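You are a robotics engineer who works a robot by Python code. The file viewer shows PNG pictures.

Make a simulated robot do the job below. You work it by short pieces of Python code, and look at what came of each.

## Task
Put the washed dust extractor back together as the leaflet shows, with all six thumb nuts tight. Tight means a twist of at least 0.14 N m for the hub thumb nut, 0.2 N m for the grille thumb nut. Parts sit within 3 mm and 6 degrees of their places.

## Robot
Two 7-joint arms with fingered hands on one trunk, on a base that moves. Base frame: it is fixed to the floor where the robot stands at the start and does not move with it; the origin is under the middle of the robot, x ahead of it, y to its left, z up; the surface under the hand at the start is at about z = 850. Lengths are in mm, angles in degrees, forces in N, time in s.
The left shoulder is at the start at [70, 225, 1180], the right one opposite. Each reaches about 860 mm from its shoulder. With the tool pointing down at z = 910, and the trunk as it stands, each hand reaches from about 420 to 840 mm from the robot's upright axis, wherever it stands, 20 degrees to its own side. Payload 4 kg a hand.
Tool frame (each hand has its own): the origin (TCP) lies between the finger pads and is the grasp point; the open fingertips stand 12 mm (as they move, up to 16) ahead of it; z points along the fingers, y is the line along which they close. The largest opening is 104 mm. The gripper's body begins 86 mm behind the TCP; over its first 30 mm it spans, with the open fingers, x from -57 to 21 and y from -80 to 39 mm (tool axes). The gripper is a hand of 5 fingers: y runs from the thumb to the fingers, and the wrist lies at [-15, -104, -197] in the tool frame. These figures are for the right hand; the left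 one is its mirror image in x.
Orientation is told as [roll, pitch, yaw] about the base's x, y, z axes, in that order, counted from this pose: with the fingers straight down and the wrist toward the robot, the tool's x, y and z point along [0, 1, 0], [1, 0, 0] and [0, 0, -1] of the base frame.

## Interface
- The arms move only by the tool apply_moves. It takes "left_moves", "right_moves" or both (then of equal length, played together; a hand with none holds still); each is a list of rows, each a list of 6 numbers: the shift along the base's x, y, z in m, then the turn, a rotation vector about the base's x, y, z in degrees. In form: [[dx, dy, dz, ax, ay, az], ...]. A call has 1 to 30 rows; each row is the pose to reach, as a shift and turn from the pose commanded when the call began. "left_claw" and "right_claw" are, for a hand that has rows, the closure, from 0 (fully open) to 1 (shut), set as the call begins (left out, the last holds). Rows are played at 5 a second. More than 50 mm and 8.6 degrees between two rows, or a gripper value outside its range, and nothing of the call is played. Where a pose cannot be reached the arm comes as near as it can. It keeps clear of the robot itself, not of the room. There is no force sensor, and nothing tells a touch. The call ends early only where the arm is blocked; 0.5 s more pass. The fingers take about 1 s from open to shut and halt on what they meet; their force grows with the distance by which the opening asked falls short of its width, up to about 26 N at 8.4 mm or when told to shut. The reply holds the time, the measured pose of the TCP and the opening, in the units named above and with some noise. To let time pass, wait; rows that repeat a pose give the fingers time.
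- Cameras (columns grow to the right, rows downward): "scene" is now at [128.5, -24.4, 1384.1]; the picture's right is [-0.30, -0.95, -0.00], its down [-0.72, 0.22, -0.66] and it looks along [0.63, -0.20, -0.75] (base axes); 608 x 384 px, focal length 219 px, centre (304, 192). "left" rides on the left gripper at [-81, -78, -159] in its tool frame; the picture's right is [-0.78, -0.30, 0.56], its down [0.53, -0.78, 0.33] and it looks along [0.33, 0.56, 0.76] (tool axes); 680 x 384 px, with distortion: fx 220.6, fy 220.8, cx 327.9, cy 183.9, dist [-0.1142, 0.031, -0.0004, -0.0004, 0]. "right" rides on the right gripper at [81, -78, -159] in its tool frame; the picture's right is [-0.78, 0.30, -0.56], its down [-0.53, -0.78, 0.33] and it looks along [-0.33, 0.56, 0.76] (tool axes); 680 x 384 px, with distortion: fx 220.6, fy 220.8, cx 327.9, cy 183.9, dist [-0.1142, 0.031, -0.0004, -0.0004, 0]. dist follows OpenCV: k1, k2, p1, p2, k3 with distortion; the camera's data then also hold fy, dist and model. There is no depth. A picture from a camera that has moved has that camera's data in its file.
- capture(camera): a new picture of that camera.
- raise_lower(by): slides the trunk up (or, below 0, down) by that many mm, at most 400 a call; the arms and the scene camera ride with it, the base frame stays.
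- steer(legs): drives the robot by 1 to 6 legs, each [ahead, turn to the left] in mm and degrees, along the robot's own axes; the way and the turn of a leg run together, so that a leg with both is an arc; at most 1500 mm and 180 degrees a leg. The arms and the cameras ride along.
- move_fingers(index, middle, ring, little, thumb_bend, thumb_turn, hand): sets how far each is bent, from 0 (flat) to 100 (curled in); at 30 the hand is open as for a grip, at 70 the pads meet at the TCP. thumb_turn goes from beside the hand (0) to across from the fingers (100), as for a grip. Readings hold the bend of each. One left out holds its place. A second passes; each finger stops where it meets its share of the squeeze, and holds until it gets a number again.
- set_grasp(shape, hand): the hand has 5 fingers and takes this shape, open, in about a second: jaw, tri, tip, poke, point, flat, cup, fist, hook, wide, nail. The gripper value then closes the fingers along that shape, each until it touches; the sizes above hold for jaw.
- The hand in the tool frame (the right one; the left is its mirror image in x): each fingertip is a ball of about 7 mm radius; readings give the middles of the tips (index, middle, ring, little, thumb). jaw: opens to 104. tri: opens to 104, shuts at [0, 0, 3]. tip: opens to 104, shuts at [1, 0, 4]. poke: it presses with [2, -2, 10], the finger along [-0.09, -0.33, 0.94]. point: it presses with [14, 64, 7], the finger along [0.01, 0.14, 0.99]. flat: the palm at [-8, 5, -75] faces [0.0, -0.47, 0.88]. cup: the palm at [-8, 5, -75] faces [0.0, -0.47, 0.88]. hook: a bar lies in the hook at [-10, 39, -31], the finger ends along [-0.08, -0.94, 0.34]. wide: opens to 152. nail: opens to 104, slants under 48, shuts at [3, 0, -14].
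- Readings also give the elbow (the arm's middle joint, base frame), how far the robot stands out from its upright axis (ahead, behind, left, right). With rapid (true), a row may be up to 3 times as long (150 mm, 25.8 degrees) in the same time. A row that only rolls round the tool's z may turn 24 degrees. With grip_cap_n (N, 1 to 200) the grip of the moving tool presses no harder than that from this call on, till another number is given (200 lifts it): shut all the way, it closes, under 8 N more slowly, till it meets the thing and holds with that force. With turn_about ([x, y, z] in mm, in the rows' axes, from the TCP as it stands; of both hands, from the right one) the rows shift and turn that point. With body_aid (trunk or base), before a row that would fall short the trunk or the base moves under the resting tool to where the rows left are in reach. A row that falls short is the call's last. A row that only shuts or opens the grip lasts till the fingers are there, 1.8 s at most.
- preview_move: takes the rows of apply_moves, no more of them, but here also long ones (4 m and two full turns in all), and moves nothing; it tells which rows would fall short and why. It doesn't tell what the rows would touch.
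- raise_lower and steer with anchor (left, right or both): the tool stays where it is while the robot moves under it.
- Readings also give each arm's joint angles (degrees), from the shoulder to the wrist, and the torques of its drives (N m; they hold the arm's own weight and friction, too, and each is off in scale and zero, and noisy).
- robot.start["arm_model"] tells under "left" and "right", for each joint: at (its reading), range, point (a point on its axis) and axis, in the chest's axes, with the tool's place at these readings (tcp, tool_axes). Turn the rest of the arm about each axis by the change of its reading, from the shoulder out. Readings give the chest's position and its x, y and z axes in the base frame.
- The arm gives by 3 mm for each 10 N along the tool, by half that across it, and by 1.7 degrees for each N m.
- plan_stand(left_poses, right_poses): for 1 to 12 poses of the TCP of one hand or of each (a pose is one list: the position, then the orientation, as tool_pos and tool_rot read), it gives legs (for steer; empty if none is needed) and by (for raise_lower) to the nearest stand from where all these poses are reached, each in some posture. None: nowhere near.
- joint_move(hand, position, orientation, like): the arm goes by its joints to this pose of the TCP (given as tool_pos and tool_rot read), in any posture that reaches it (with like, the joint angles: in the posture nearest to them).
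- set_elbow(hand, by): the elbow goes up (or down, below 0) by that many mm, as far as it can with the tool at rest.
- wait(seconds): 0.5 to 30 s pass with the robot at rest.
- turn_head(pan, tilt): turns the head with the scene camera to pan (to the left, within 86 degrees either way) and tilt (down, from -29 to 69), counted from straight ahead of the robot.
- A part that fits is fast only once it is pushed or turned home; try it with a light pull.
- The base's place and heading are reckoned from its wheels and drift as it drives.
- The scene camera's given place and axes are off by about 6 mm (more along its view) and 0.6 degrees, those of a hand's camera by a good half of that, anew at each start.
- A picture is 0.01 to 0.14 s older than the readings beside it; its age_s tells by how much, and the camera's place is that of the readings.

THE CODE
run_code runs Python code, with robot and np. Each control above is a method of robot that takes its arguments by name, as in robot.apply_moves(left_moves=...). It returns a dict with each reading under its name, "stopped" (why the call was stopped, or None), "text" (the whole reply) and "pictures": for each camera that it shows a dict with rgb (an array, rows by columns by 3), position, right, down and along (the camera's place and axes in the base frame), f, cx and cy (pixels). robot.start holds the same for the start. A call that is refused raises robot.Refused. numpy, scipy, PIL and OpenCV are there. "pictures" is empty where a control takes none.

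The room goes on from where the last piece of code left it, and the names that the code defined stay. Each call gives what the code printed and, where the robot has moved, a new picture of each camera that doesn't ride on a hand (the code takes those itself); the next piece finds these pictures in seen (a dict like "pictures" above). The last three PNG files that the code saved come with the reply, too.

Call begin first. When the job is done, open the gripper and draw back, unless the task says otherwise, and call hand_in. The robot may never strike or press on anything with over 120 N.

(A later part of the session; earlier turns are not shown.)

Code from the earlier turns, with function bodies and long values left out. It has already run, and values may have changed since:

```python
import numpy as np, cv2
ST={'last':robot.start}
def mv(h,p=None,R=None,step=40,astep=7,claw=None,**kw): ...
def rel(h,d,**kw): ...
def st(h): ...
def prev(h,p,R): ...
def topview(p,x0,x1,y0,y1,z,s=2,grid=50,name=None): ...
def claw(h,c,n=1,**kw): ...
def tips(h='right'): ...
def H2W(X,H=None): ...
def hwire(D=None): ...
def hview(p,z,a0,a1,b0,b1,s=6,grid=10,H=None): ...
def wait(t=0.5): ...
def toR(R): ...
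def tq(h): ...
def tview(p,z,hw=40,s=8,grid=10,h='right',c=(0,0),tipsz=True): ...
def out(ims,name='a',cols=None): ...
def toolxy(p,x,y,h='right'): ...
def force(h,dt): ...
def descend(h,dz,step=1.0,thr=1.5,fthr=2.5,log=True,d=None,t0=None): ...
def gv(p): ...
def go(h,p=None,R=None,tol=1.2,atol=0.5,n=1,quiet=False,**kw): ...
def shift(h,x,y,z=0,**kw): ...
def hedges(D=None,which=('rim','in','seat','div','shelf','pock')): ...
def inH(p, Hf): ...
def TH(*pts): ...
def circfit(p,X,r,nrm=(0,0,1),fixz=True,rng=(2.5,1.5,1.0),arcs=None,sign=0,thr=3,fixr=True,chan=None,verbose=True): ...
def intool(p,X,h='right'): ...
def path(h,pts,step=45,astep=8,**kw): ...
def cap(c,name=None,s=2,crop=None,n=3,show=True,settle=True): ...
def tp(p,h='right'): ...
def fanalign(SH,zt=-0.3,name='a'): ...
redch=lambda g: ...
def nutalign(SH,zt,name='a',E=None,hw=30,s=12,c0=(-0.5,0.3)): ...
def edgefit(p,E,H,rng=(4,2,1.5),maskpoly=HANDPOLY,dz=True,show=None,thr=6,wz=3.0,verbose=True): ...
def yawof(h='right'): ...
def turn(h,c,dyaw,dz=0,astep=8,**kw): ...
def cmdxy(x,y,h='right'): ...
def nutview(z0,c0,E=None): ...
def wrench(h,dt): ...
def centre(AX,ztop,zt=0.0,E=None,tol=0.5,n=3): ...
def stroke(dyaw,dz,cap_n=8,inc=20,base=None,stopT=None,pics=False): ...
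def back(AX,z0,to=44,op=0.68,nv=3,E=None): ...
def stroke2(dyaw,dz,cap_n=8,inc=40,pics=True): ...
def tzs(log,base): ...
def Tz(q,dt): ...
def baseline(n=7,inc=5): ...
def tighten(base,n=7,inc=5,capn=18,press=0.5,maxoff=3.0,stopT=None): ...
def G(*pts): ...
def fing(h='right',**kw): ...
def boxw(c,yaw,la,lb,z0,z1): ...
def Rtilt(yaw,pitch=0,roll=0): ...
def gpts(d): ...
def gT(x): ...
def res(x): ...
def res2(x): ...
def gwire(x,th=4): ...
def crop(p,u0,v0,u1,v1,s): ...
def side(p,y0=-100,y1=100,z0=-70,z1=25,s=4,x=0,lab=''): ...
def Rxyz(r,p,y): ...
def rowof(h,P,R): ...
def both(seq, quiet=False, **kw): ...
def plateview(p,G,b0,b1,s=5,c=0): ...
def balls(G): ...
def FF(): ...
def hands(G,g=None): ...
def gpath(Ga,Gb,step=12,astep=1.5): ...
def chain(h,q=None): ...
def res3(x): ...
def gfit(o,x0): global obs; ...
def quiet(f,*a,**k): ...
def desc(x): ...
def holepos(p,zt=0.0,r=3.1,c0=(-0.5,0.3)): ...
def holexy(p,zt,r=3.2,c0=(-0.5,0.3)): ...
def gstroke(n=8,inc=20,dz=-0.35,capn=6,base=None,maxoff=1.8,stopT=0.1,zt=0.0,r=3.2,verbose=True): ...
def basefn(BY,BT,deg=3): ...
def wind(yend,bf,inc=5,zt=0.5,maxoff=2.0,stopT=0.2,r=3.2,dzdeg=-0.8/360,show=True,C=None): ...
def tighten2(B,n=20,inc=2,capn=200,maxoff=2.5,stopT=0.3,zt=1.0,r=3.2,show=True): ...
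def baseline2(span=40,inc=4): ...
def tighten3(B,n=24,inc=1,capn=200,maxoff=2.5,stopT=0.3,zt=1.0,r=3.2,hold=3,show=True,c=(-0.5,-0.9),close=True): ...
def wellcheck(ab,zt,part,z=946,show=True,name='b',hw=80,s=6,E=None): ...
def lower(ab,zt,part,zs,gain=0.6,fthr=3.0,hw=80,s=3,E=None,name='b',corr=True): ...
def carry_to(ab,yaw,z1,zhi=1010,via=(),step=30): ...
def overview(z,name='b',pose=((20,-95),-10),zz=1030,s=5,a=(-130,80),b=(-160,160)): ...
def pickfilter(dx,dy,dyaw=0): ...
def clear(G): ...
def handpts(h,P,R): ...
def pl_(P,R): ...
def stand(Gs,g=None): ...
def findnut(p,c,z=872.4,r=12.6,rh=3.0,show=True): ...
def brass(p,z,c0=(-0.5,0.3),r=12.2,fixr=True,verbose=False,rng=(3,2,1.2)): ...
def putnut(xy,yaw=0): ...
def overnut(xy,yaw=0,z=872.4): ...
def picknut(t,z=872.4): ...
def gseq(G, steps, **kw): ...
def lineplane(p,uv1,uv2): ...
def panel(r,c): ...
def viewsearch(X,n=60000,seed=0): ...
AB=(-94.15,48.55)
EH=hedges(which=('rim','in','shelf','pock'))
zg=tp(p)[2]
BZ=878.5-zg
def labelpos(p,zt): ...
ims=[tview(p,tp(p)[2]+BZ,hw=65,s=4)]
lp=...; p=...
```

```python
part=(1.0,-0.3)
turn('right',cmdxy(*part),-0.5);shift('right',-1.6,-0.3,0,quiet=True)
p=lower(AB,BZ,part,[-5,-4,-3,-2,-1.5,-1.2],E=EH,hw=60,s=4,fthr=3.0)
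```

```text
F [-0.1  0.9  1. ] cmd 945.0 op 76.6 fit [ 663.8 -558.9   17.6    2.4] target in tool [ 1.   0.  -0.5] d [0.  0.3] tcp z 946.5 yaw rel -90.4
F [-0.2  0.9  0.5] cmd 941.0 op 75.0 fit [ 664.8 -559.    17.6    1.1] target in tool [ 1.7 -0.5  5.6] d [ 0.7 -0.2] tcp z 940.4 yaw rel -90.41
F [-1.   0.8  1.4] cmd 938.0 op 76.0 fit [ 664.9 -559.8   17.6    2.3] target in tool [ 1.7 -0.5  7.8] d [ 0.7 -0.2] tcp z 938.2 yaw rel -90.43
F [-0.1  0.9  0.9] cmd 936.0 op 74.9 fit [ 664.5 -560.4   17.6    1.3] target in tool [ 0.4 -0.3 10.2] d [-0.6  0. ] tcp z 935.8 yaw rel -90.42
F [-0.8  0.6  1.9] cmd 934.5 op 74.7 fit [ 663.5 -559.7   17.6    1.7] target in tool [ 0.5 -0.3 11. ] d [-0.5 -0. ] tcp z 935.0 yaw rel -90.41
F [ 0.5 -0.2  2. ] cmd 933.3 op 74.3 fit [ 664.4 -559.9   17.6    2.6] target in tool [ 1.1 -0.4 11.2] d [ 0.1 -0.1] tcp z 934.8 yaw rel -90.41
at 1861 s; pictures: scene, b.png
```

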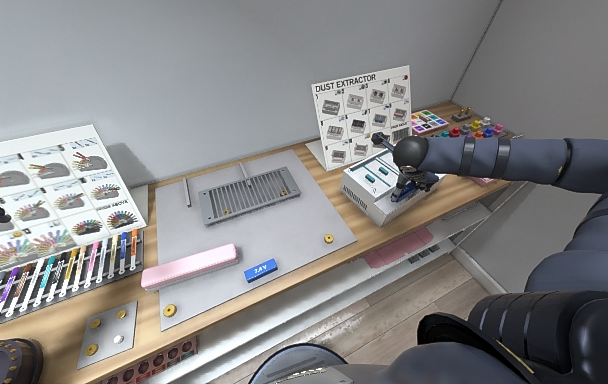

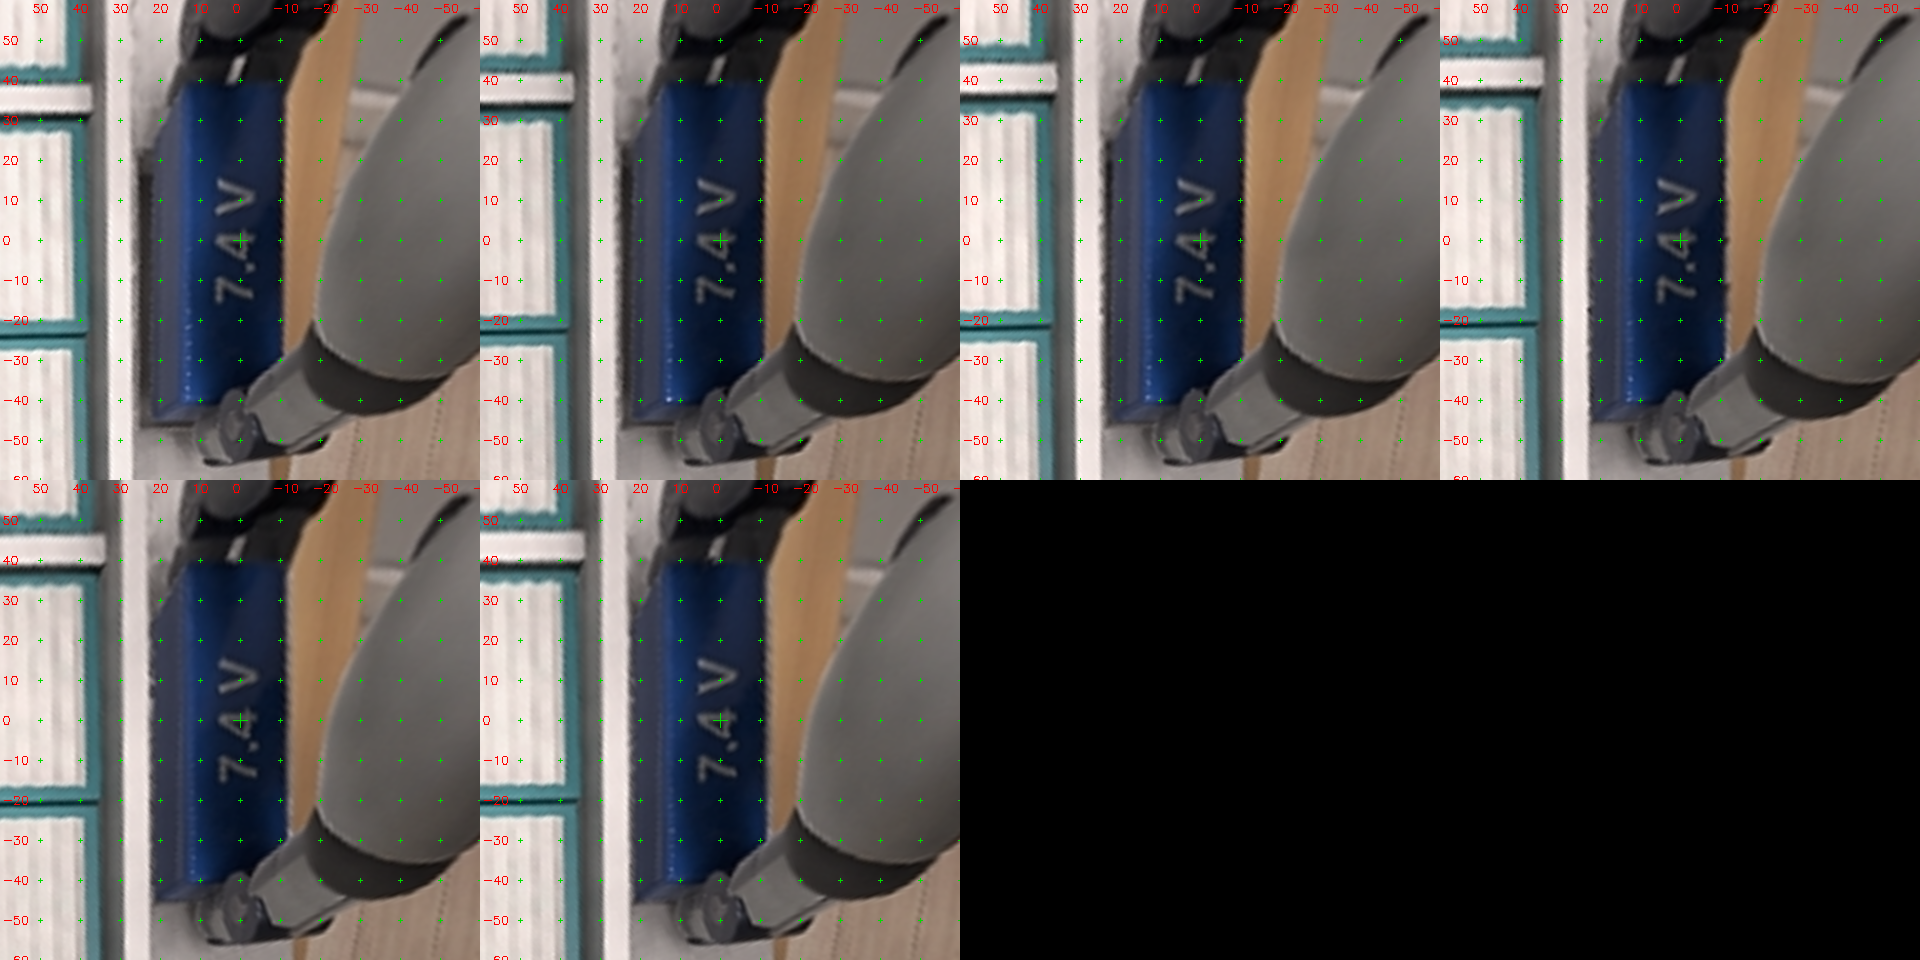

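```python
descend('right',1.4,step=0.7,thr=4,fthr=1.5)
claw('right',0.13,4)
p=cap('right',n=2);im1=tview(p,tp(p)[2]+BZ,hw=60,s=6)
rel('right',[0,0,8],step=3,quiet=True);rel('right',[0,0,55],step=15,quiet=True)
out(im1,'b')
p2=overview(932,name='c',pose=((-60,-90),-10),zz=1010,a=(-135,-50),b=(-110,110),s=8)
```

```text
p [ 558.8 -542.8  935.1] e [0.1 0.  0.6] F [-1.3  0.5  1.9] op 74.3
contact at [ 558.8 -542.8  935.1] F [-1.3  0.5  1.9] e [0.1 0.  0.6]
right t 1868.0 pos [ 635.7 -664.5 1012.3] rot [ -0.3  -0.1 -10. ] err [ 1.3 -1.   2.3] aerr [-0.3 -0.  -0. ] open 89.6 q [ 110.   87. -110.   90.   82.  -54.   16.]
fit [664.67, -558.79, 17.4, 1.6] n 557 inl 426 med 0.26
at 1868 s; pictures: scene, b.png, c.png
```

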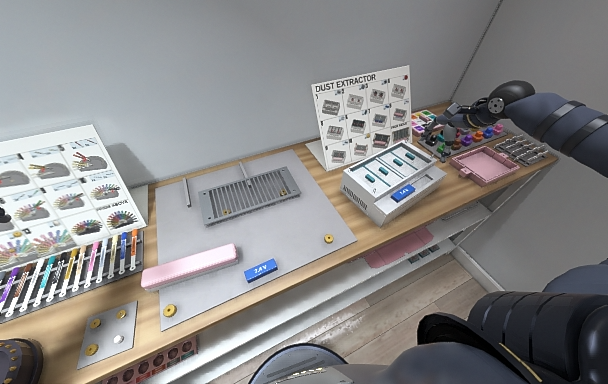

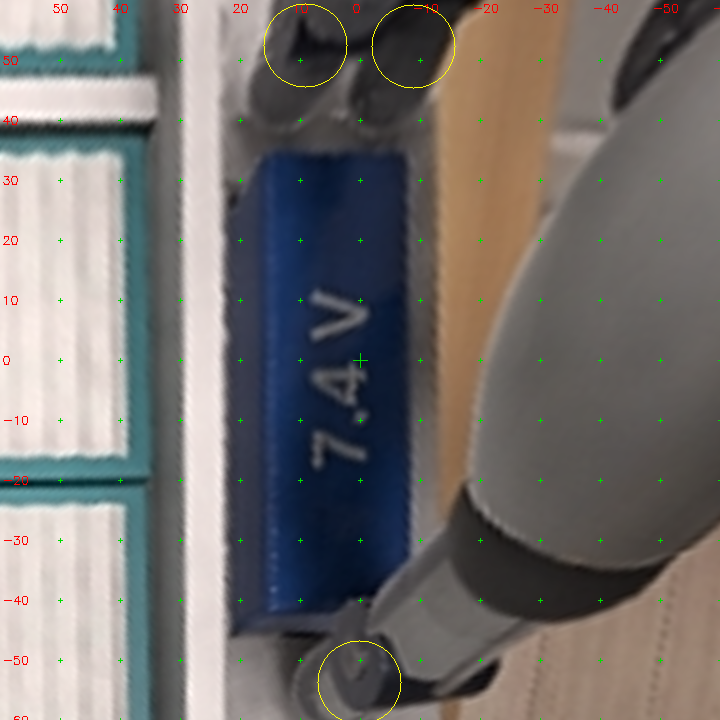

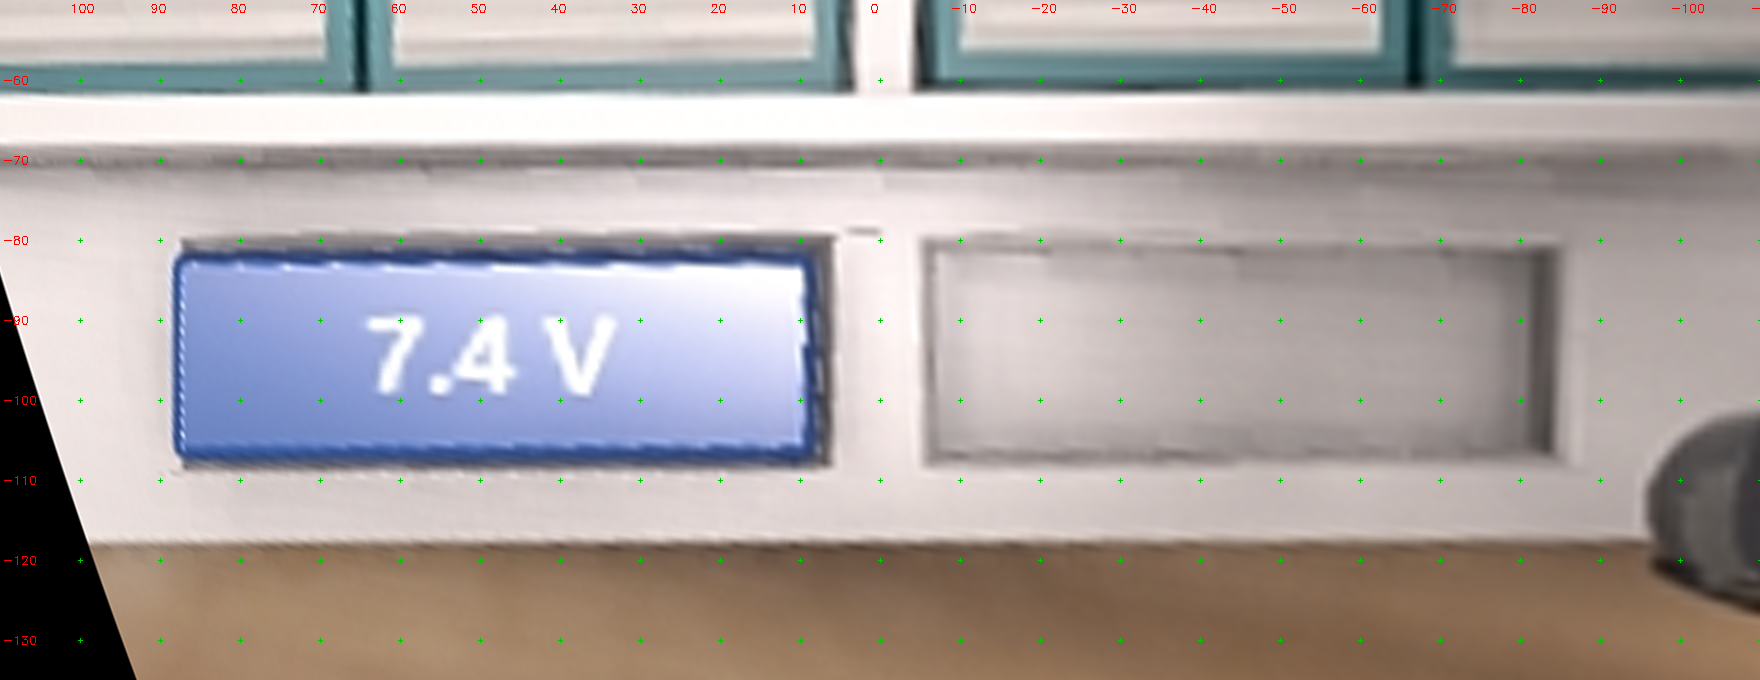

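```python
claw('right',0.08,1)
path('right',[([580,-450,1020],[0,0,-30]),([540,-200,990],[0,0,-55])],step=35,astep=6)
prev('right',[478,-92,930],Rtilt(-80.5));prev('right',[478,-92,873],Rtilt(-80.5))
pa=cap('right','r')
out([topview(pa,420,600,-180,60,878.5,s=5,grid=10)],'a')
```

```text
right t 1872.5 pos [ 540.4 -199.3  991. ] rot [ -0.3  -0.2 -54.9] err [0.4 0.7 1. ] aerr [-0.3  0.1  0.1] open 95.7 q [ 110.   17. -112.  121.   83. -100.  154.]
right hand would fall short: row 2 (row 2: the arm would meet the robot's body; short by 28.0 mm and 5.0 degrees; another posture of the arm reaches the last pose; with body_aid the robot looks for a place from which the rows are in reach)
right fingertips at the last pose, as now bent (base frame): [[496.0, -145.0, 927.0], [478.0, -148.0, 927.0], [452.0, -90.0, 987.0], [441.0, -91.0, 993.0], [469.0, -37.0, 928.0]]
right hand would fall short: row 2 (row 2: the arm would meet the robot's body; short by 58.0 mm and 8.0 degrees; another posture of the arm reaches the last pose; with body_aid the robot looks for a place from which the rows are in reach)
right fingertips at the last pose, as now bent (base frame): [[496.0, -145.0, 870.0], [478.0, -148.0, 870.0], [452.0, -90.0, 930.0], [441.0, -91.0, 936.0], [469.0, -37.0, 871.0]]
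at 1873 s; pictures: scene, r.png, a.png
```

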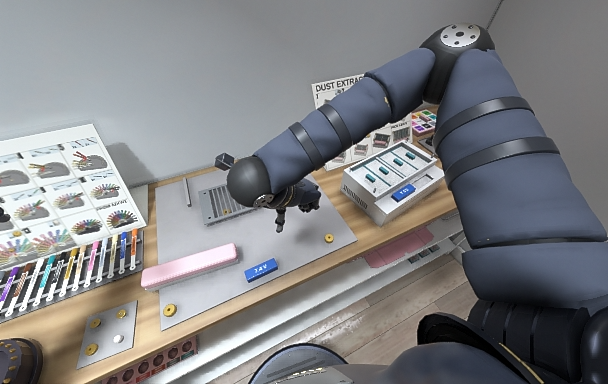

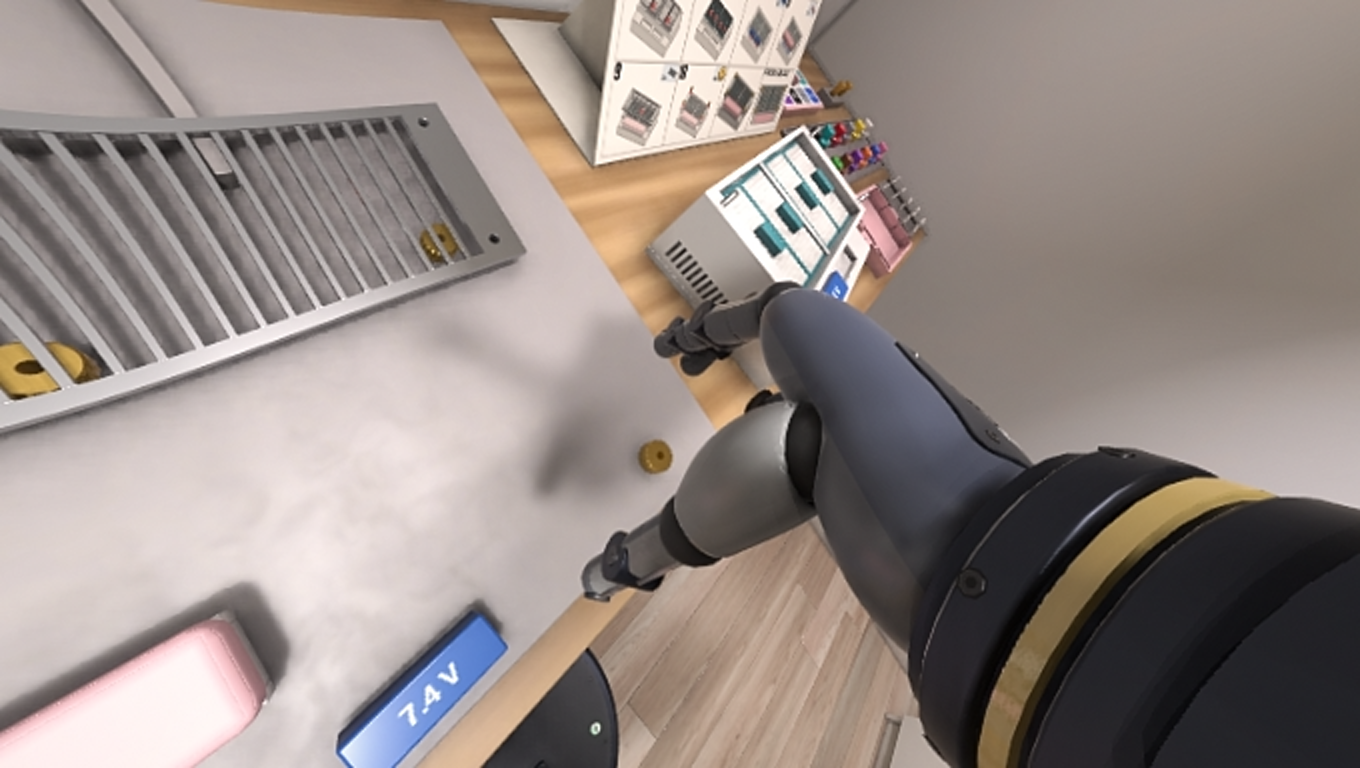

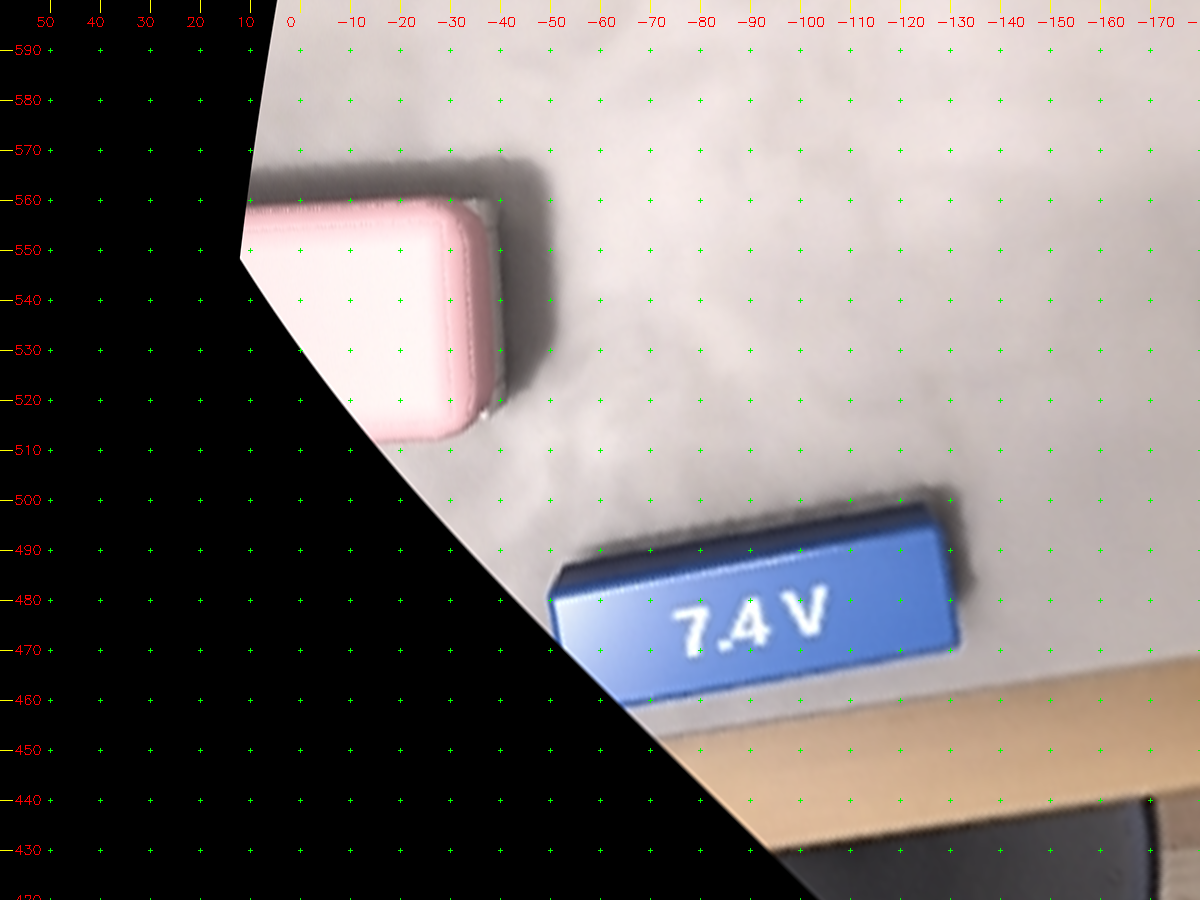

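```python
claw('right',0.58,3)
r1=prev('right',[475.7,-90.5,915],Rtilt(10.4))
if 'every row' in r1['text']:
    path('right',[([520,-140,960],[0,0,0]),([475.7,-90.5,925],[0,0,10.4])],step=25,astep=6)
    go('right',[475.7,-90.5,897],Rtilt(10.4),step=10)
    prev('right',[475.7,-90.5,872],Rtilt(10.4))
    p=cap('right');out([tview(p,878.5,hw=65,s=8)],'a')
```

```text
every row is in reach
right fingertips at the last pose, as now bent (base frame): [[503.0, -78.0, 912.0], [506.0, -95.0, 913.0], [473.0, -117.0, 971.0], [474.0, -128.0, 977.0], [446.0, -96.0, 913.0]]
right t 1878.2 pos [475.6 -93.7 926.5] rot [-0.6 -0.1 10.2] err [-0.1 -3.2  1.5] aerr [-0.6 -0.2 -0.2] open 45.0 q [ 101.   11. -116.  134.   47.  -83.  121.]
right t 1880.2 pos [477.6 -88.9 897.9] rot [ 0.2  0.1 10.8] err [1.9 1.6 0.9] aerr [0.2 0.1 0.4] open 45.0 q [  95.   12. -117.  132.   41.  -84.  120.]
every row is in reach
right fingertips at the last pose, as now bent (base frame): [[503.0, -77.0, 868.0], [507.0, -93.0, 869.0], [474.0, -116.0, 927.0], [475.0, -127.0, 933.0], [447.0, -95.0, 869.0]]
at 1881 s; pictures: scene, a.png
```

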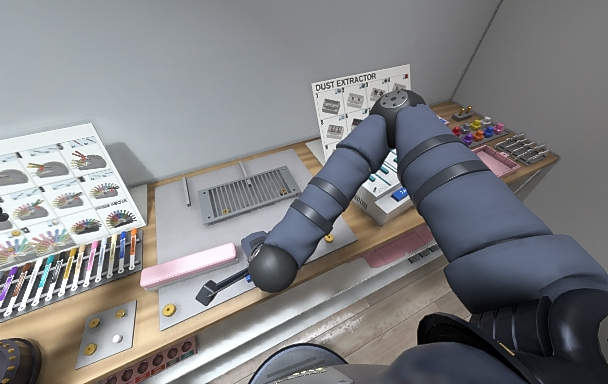

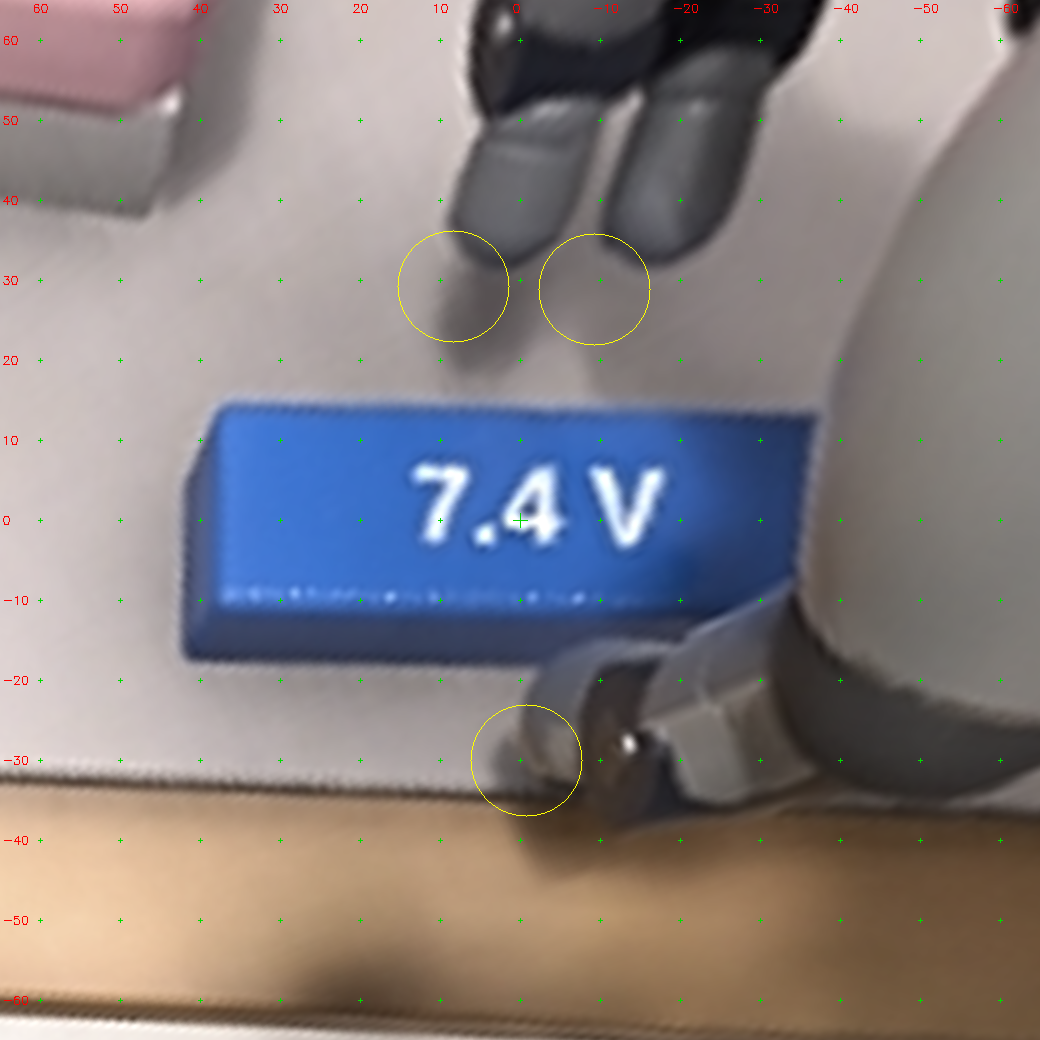

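```python
turn('right',cmdxy(0,0),-1.0)
shift('right',-2.2,1.5,872.3-tp(p)[2],step=6)
p=cap('right',n=2);zg=tp(p)[2];BZ=878.5-zg;print('grip z',zg,BZ)
claw('right',1.0,6,grip_cap_n=9);tips()
rel('right',[0,0,10],step=2.5,quiet=True)
p=cap('right',n=1);ims=[tview(p,tp(p)[2]+BZ,hw=65,s=4)];print(labelpos(p,BZ))
if 18<ST['last']['right_opening']<28:
    path('right',[([540,-150,883],[0,0,18]),([590,-260,883],[0,0,30])],step=15,astep=3)
    p=cap('right',n=2);ims.append(tview(p,tp(p)[2]+BZ,hw=65,s=4))
    rel('right',[0,0,zg+2.5-tp(p)[2]],step=2,quiet=True)
    descend('right',2.8,step=0.7,thr=4,fthr=1.6,log=False);st('right')
    claw('right',0.58,3);rel('right',[0,0,8],step=3,quiet=True);rel('right',[0,0,25],step=12,quiet=True)
    p=cap('right',n=2);ims.append(tview(p,878.5,hw=65,s=4))
out(ims,'a')
```

```text
right t 1882.7 pos [478.7 -92.2 872.6] rot [0.2 0.1 9.7] err [1.2 0.2 0.9] aerr [0.2 0.1 0.3] open 45.0 q [  89.   13. -118.  130.   36.  -85.  118.]
grip z 872.8922958868297 5.607704113170257
tri open 21.1 bend [62.0, 63.0, 100.0, 100.0, 61.0, 100.0] tips [[9.0, 16.9, 3.7], [-8.5, 17.2, 4.3], [-25.3, -6.8, -63.3], [-36.4, -6.9, -68.8], [-0.5, -20.0, 2.7]]
[-0.4  1.7]
right t 1890.7 pos [ 591.7 -258.6  884.3] rot [ 0.3 -0.2 30.3] err [1.7 1.4 1.3] aerr [ 0.4 -0.   0.3] open 20.2 q [  98.   52. -125.  122.   42.  -40.   64.]
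contact at [ 593.1 -259.4  872.5] F [0.1 0.1 2.1] e [ 2.4 -0.9 -0.1]
right t 1894.3 pos [ 593.1 -259.4  872.5] rot [ 0.3 -0.2 30.2] err [3.1 0.6 0.7] aerr [ 0.4 -0.   0.2] open 20.5 q [  96.   52. -124.  121.   40.  -39.   65.]
at 1899 s; pictures: scene, a.png
```

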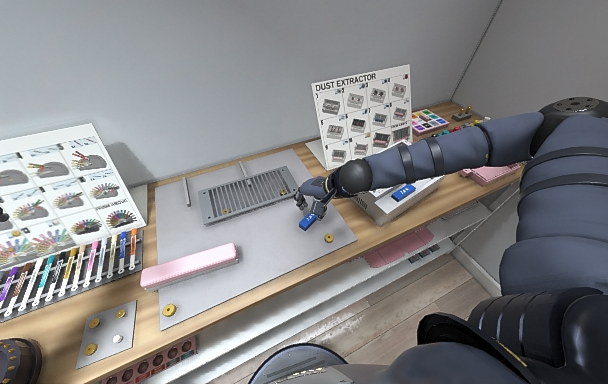

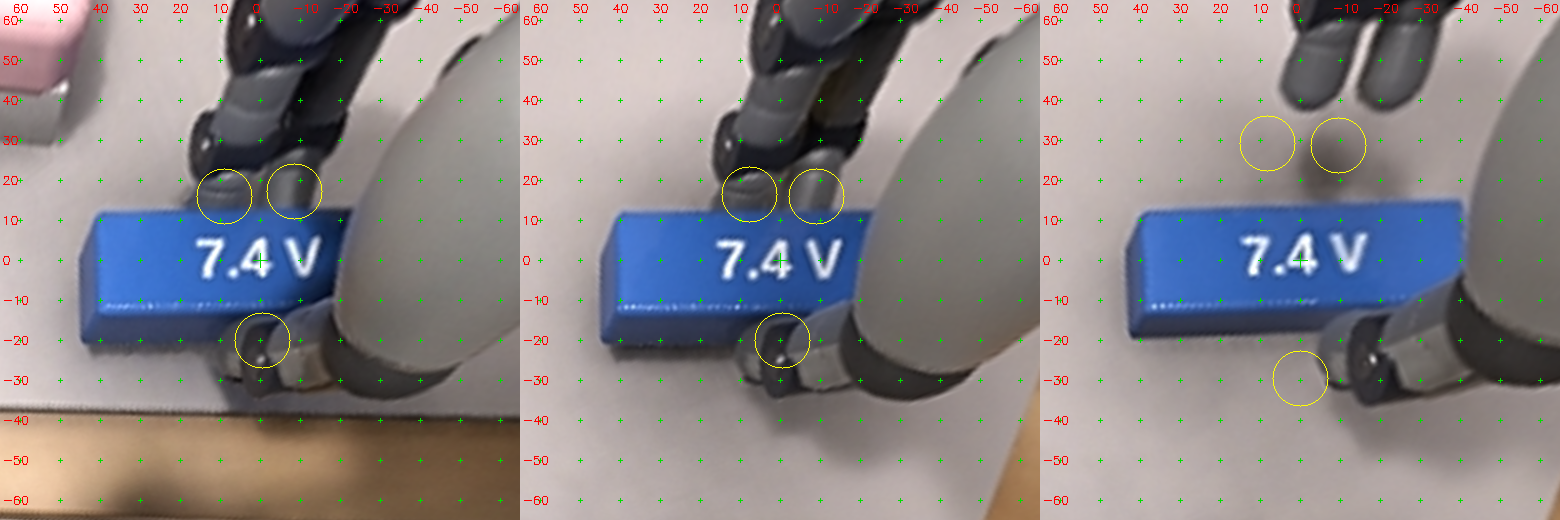

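```python
c=toolxy(p,-0.9,1.0);print(c)
claw('right',0.08,3)
mv('right',[c[0],c[1],910],Rtilt(-57.8),astep=7,quiet=True)
go('right',[c[0],c[1],895],Rtilt(-57.8),step=8)
p=cap('right');out([tview(p,878.5,hw=65,s=8)],'a')
```

```text
[ 592.1 -259.2]
right t 1904.6 pos [ 591.8 -258.5  895.3] rot [  0.1  -0.3 -57.6] err [-0.3  0.7  0.3] aerr [-0.2 -0.2  0.2] open 92.9 q [  85.   30. -106.  113.   56. -105.  143.]
at 1905 s; pictures: scene, a.png
```

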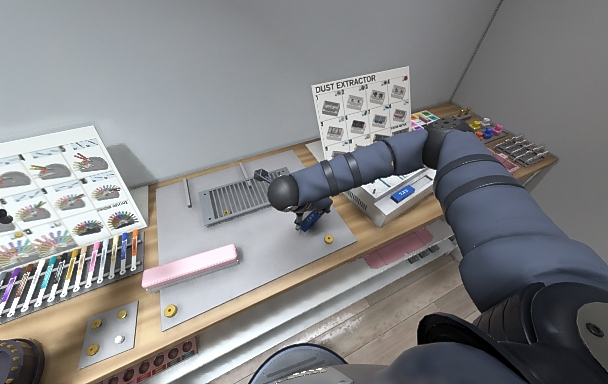

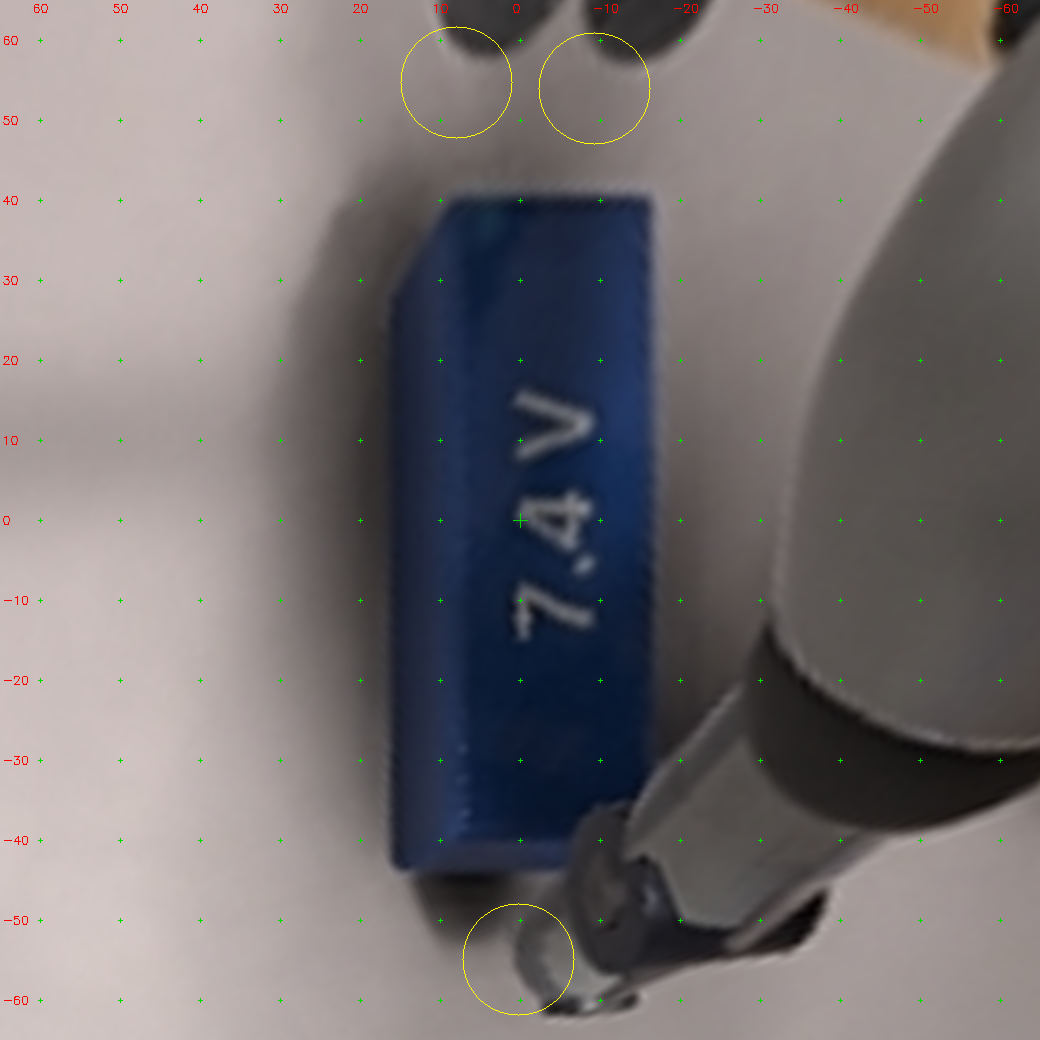

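```python
shift('right',-4.2,0.7,873.3-tp(p)[2],step=4)
p=cap('right',n=2);zg=tp(p)[2];BZ=878.5-zg;print('grip z',zg,BZ)
claw('right',1.0,6,grip_cap_n=10);tips()
p=cap('right',n=1,settle=False);print(labelpos(p,BZ));ims=[tview(p,tp(p)[2]+BZ,hw=65,s=4)]
rel('right',[0,0,7],step=2,quiet=True)
for i in range(4):
    p=cap('right',n=1);print(ST['last']['clock'],labelpos(p,BZ),ST['last']['right_opening'],[ST['last']['right_fingertips'][k] for k in (0,1,4)]);wait(1.2)
ims.append(tview(p,tp(p)[2]+BZ,hw=65,s=4))
mv('right',[585,-320,888],Rtilt(-72.4),step=10,astep=3)
p=cap('right',n=1);print(labelpos(p,BZ));ims.append(tview(p,tp(p)[2]+BZ,hw=65,s=4))
out(ims,'a')
```

```text
right t 1906.6 pos [ 587.7 -261.7  872.4] rot [  0.2  -0.3 -57.7] err [-1.2  0.3 -1.2] aerr [-0.1 -0.3  0.1] open 92.9 q [  83.   30. -108.  112.   54. -103.  144.]
grip z 873.0588332010188 5.441166798981158
tri open 75.8 bend [43.0, 44.0, 100.0, 100.0, 38.0, 99.0] tips [[9.2, 42.1, 3.6], [-8.3, 42.3, 3.4], [-24.6, -4.7, -65.0], [-37.3, -6.2, -70.4], [-0.5, -48.2, 2.8]]
[1.2 0.5]
1911.6 [1.2 0.3] 75.8 [[9.2, 42.1, 3.6], [-8.3, 42.3, 3.4], [-0.5, -48.2, 2.8]]
1913.3 [1.2 0.3] 75.8 [[9.2, 42.1, 3.6], [-8.3, 42.3, 3.4], [-0.5, -48.2, 2.8]]
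1915.0 [1.2 0.3] 75.8 [[9.2, 42.1, 3.6], [-8.3, 42.3, 3.4], [-0.5, -48.2, 2.8]]
1916.8 [1.2 0.2] 75.8 [[9.2, 42.1, 3.6], [-8.3, 42.3, 3.4], [-0.5, -48.2, 2.8]]
right t 1919.5 pos [ 584.2 -318.7  888.3] rot [  0.4  -0.3 -72.2] err [-0.8  1.3  0.3] aerr [-0.2 -0.5  0.2] open 75.8 q [  85.   37. -106.  114.   60. -107.  150.]
[1.  0.9]
at 1920 s; pictures: scene, a.png
```

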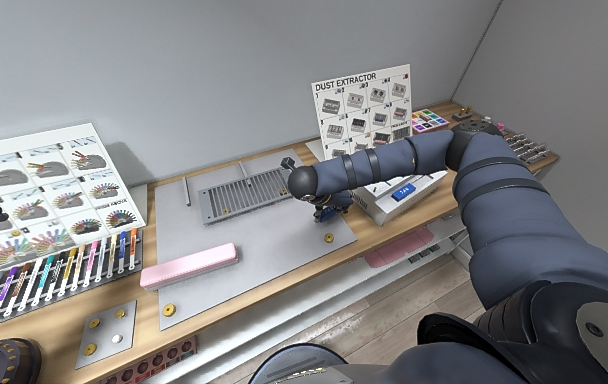

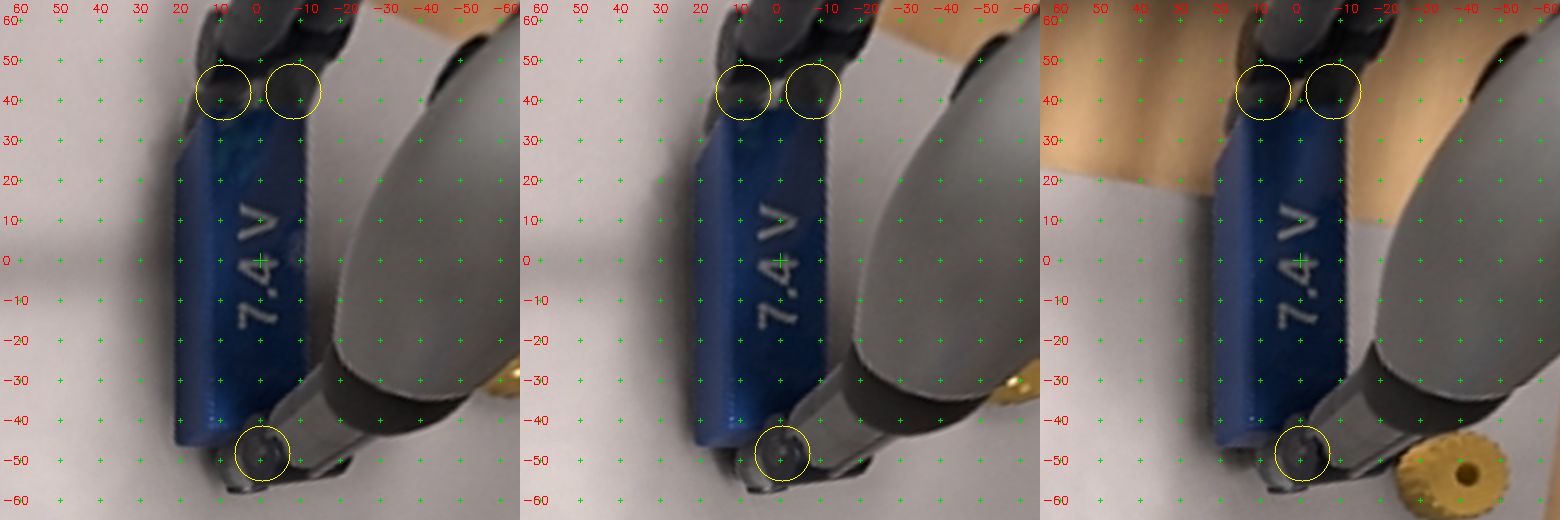

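```python
AB=(-94.15,-48.55);part=(0.9,-2.0)
W=H2W((AB[0],AB[1],0))
mv('right',[580,-330,985],step=12,quiet=True)
path('right',[([560,-541,985],[0,0,-72.4]),([W[0],W[1],975],[0,0,-72.4]),([W[0],W[1],952],[0,0,-72.4])],step=14)
d,p=wellcheck(AB,BZ,part,z=921.9,E=EH)
out([tview(p,tp(p)[2]+BZ,hw=70,s=6),tview(p,932,hw=70,s=6,tipsz=False)],'b')
```

```text
right t 1927.9 pos [ 589.6 -634.8  954.1] rot [  0.4  -0.2 -72.1] err [ 0.3 -0.6  2.1] aerr [-0.1 -0.4  0.3] open 75.7 q [ 109.   80. -121.  106.   53.  -84.  103.]
fit [ 663.7 -559.5   17.5    2.4] target in tool [ -0.4  -0.6 -31.7] d [-1.3  1.4] tcp z 953.6 yaw rel -89.64
at 1928 s; pictures: scene, b.png
```

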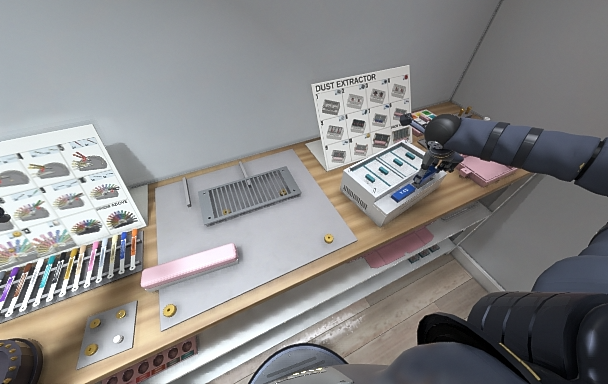

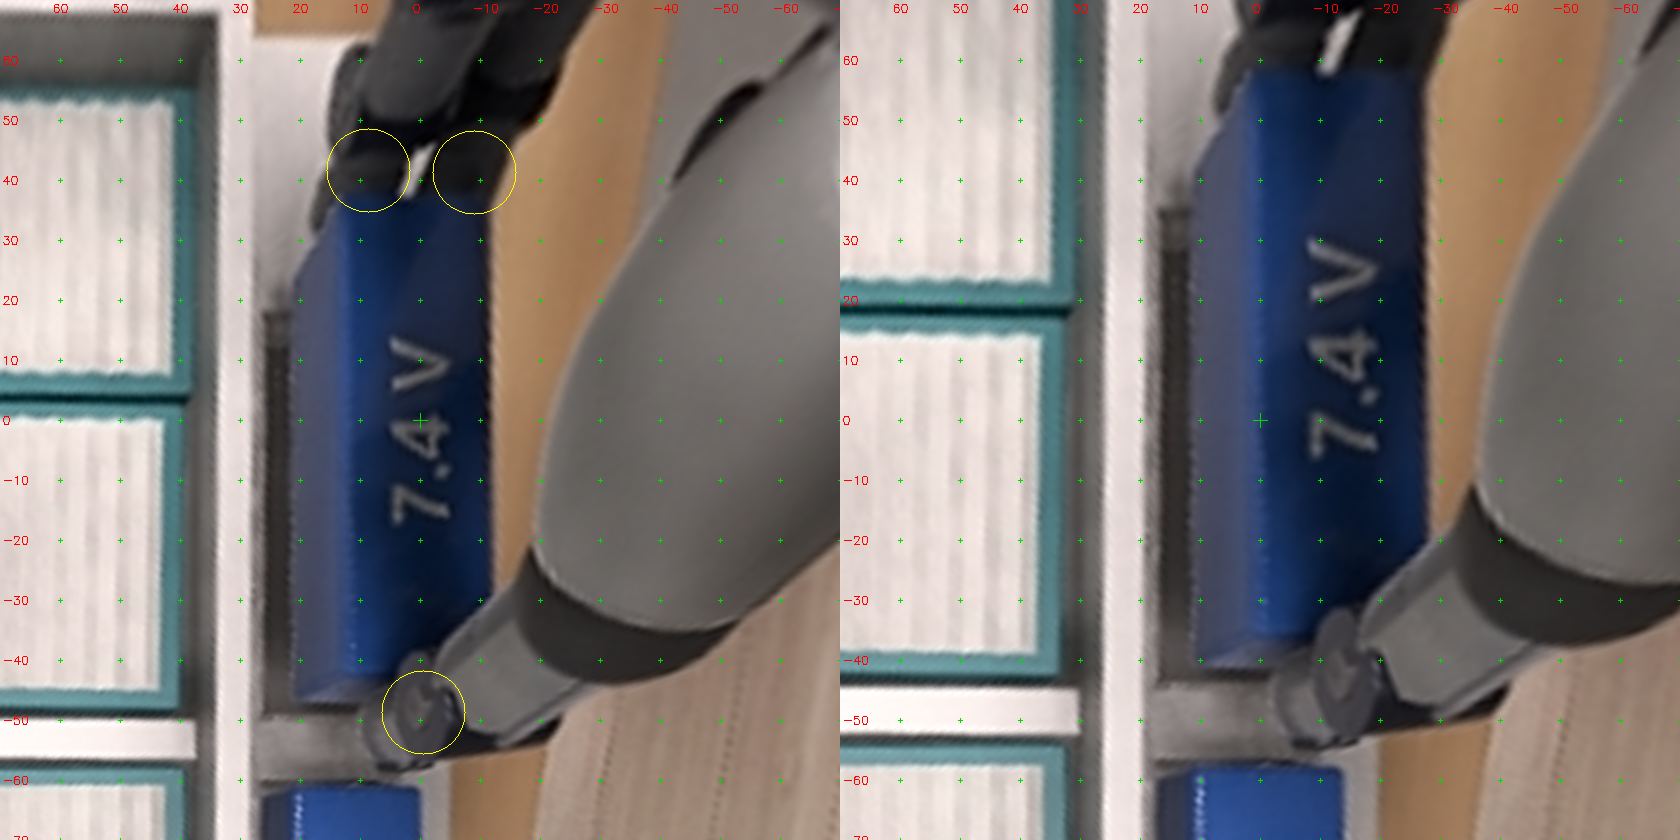

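```python
part=(0.7,-2.8)
turn('right',cmdxy(*part),-1.0);shift('right',-1.0,2.0,0,quiet=True)
p=lower(AB,BZ,part,[-6,-4,-3,-2,-2,-1.3],E=EH,hw=66,s=3,fthr=3.0)
```

```text
F [-0.1  0.2  1.3] cmd 946.0 op 75.7 fit [ 664.1 -558.7   17.6    2.4] target in tool [ 0.8 -2.5 -1.4] d [0.1 0.3] tcp z 947.4 yaw rel -90.67
F [0.3 0.  0.6] cmd 942.0 op 75.3 fit [ 664.1 -558.7   17.6    1.5] target in tool [ 0.4 -2.9  4.2] d [-0.3 -0.1] tcp z 941.8 yaw rel -90.65
F [-0.2 -0.3  1. ] cmd 939.0 op 75.2 fit [ 664.2 -559.    17.5    1.6] target in tool [ 1.2 -2.1  7.2] d [0.5 0.7] tcp z 938.8 yaw rel -90.64
F [-0.3  0.2  1. ] cmd 937.0 op 75.0 fit [ 663.5 -559.    17.5    2.1] target in tool [ 0.  -2.8  9. ] d [-0.7 -0. ] tcp z 937.0 yaw rel -90.65
F [-0.5  0.2  1.3] cmd 935.0 op 75.0 fit [ 663.1 -558.4   17.6    2.1] target in tool [ 0.8 -2.4 10.6] d [0.1 0.4] tcp z 935.4 yaw rel -90.65
F [0.3 0.4 1.1] cmd 933.7 op 74.9 fit [ 664.9 -558.8   17.5    2.6] target in tool [ 1.4 -3.  11. ] d [ 0.7 -0.2] tcp z 935.0 yaw rel -90.6
at 1936 s; pictures: scene, b.png
```

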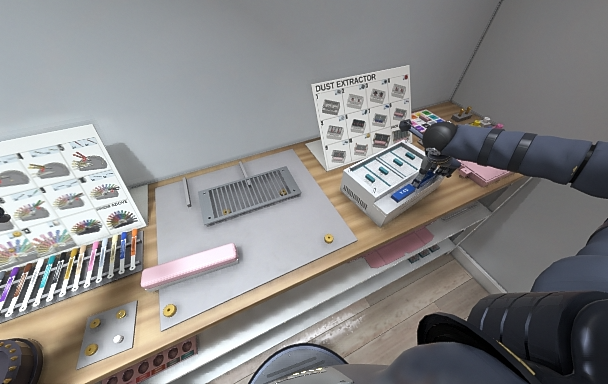

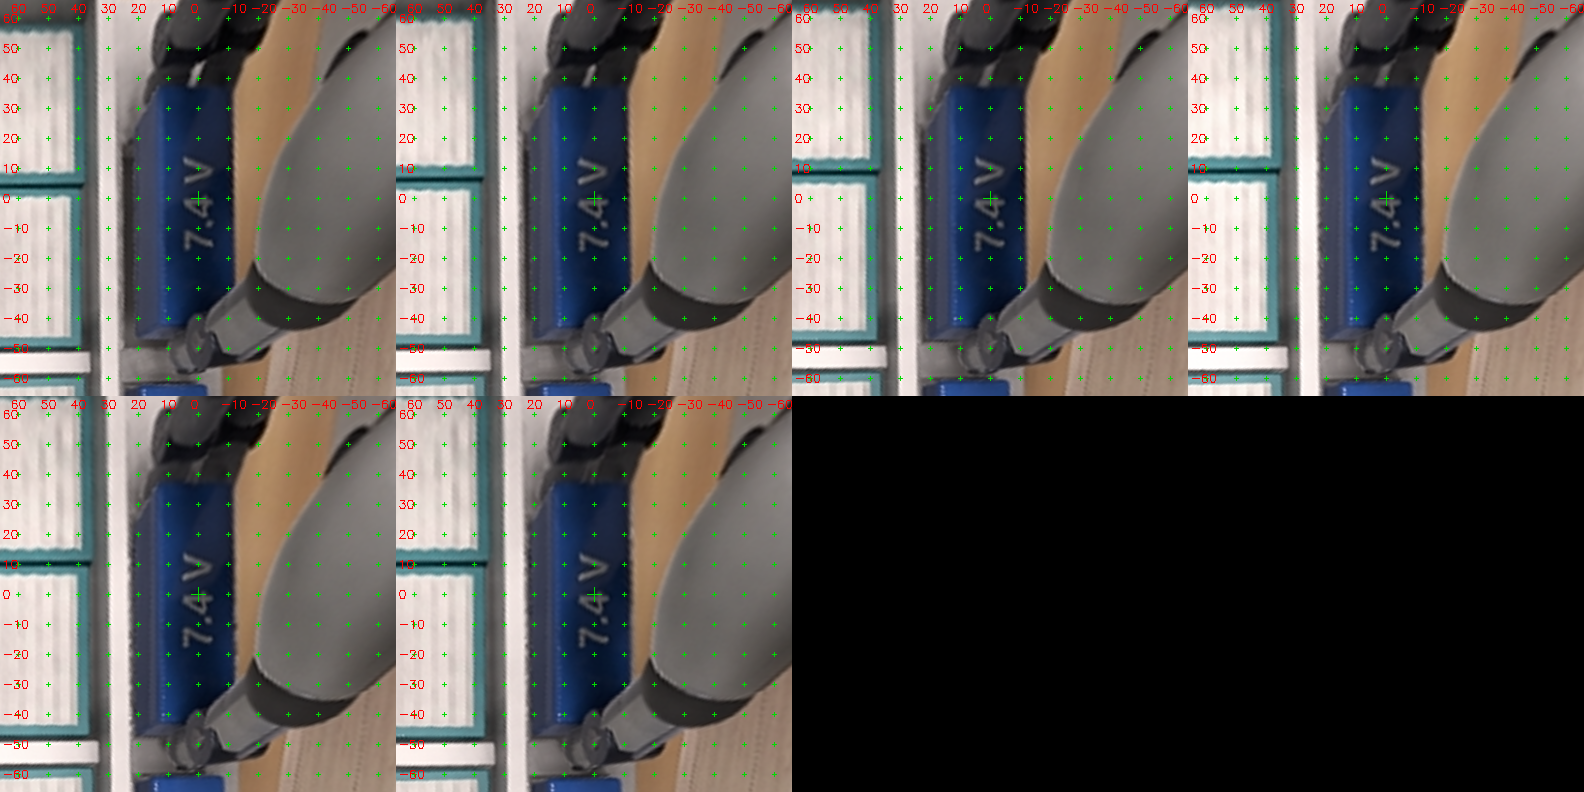

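```python
descend('right',1.4,step=0.7,thr=4,fthr=1.5)
claw('right',0.18,4);tips()
p=cap('right',n=2);im1=tview(p,932,hw=70,s=6)
rel('right',[0,0,14],step=2.5,quiet=True);rel('right',[0,0,55],step=15,quiet=True)
out(im1,'b')
p2=overview(932,name='c',pose=((-60,-105),-10),zz=1015,a=(-135,-50),b=(-110,110),s=8)
```

```text
p [ 589.6 -636.4  935.2] e [0.  0.  0.7] F [-0.1 -0.   0.2] op 74.9
p [ 589.7 -636.2  934.8] e [0.1 0.2 1. ] F [-1.  -1.5  2.8] op 74.9
contact at [ 589.7 -636.2  934.8] F [-1.  -1.5  2.8] e [0.1 0.2 1. ]
tri open 85.4 bend [40.0, 39.0, 100.0, 100.0, 34.0, 98.0] tips [[8.6, 45.3, 3.9], [-9.4, 46.8, 3.2], [-25.1, -4.7, -65.4], [-37.3, -6.2, -70.4], [-0.2, -53.6, 3.6]]
right t 1945.6 pos [ 637.2 -676.4 1015.1] rot [  0.5  -0.1 -10. ] err [-1.7  1.4  0.1] aerr [ 0.5 -0.2  0. ] open 83.7 q [ 109.   87. -108.   87.   84.  -54.   12.]
fit [664.39, -558.16, 17.38, 1.86] n 545 inl 421 med 0.24
at 1946 s; pictures: scene, b.png, c.png
```

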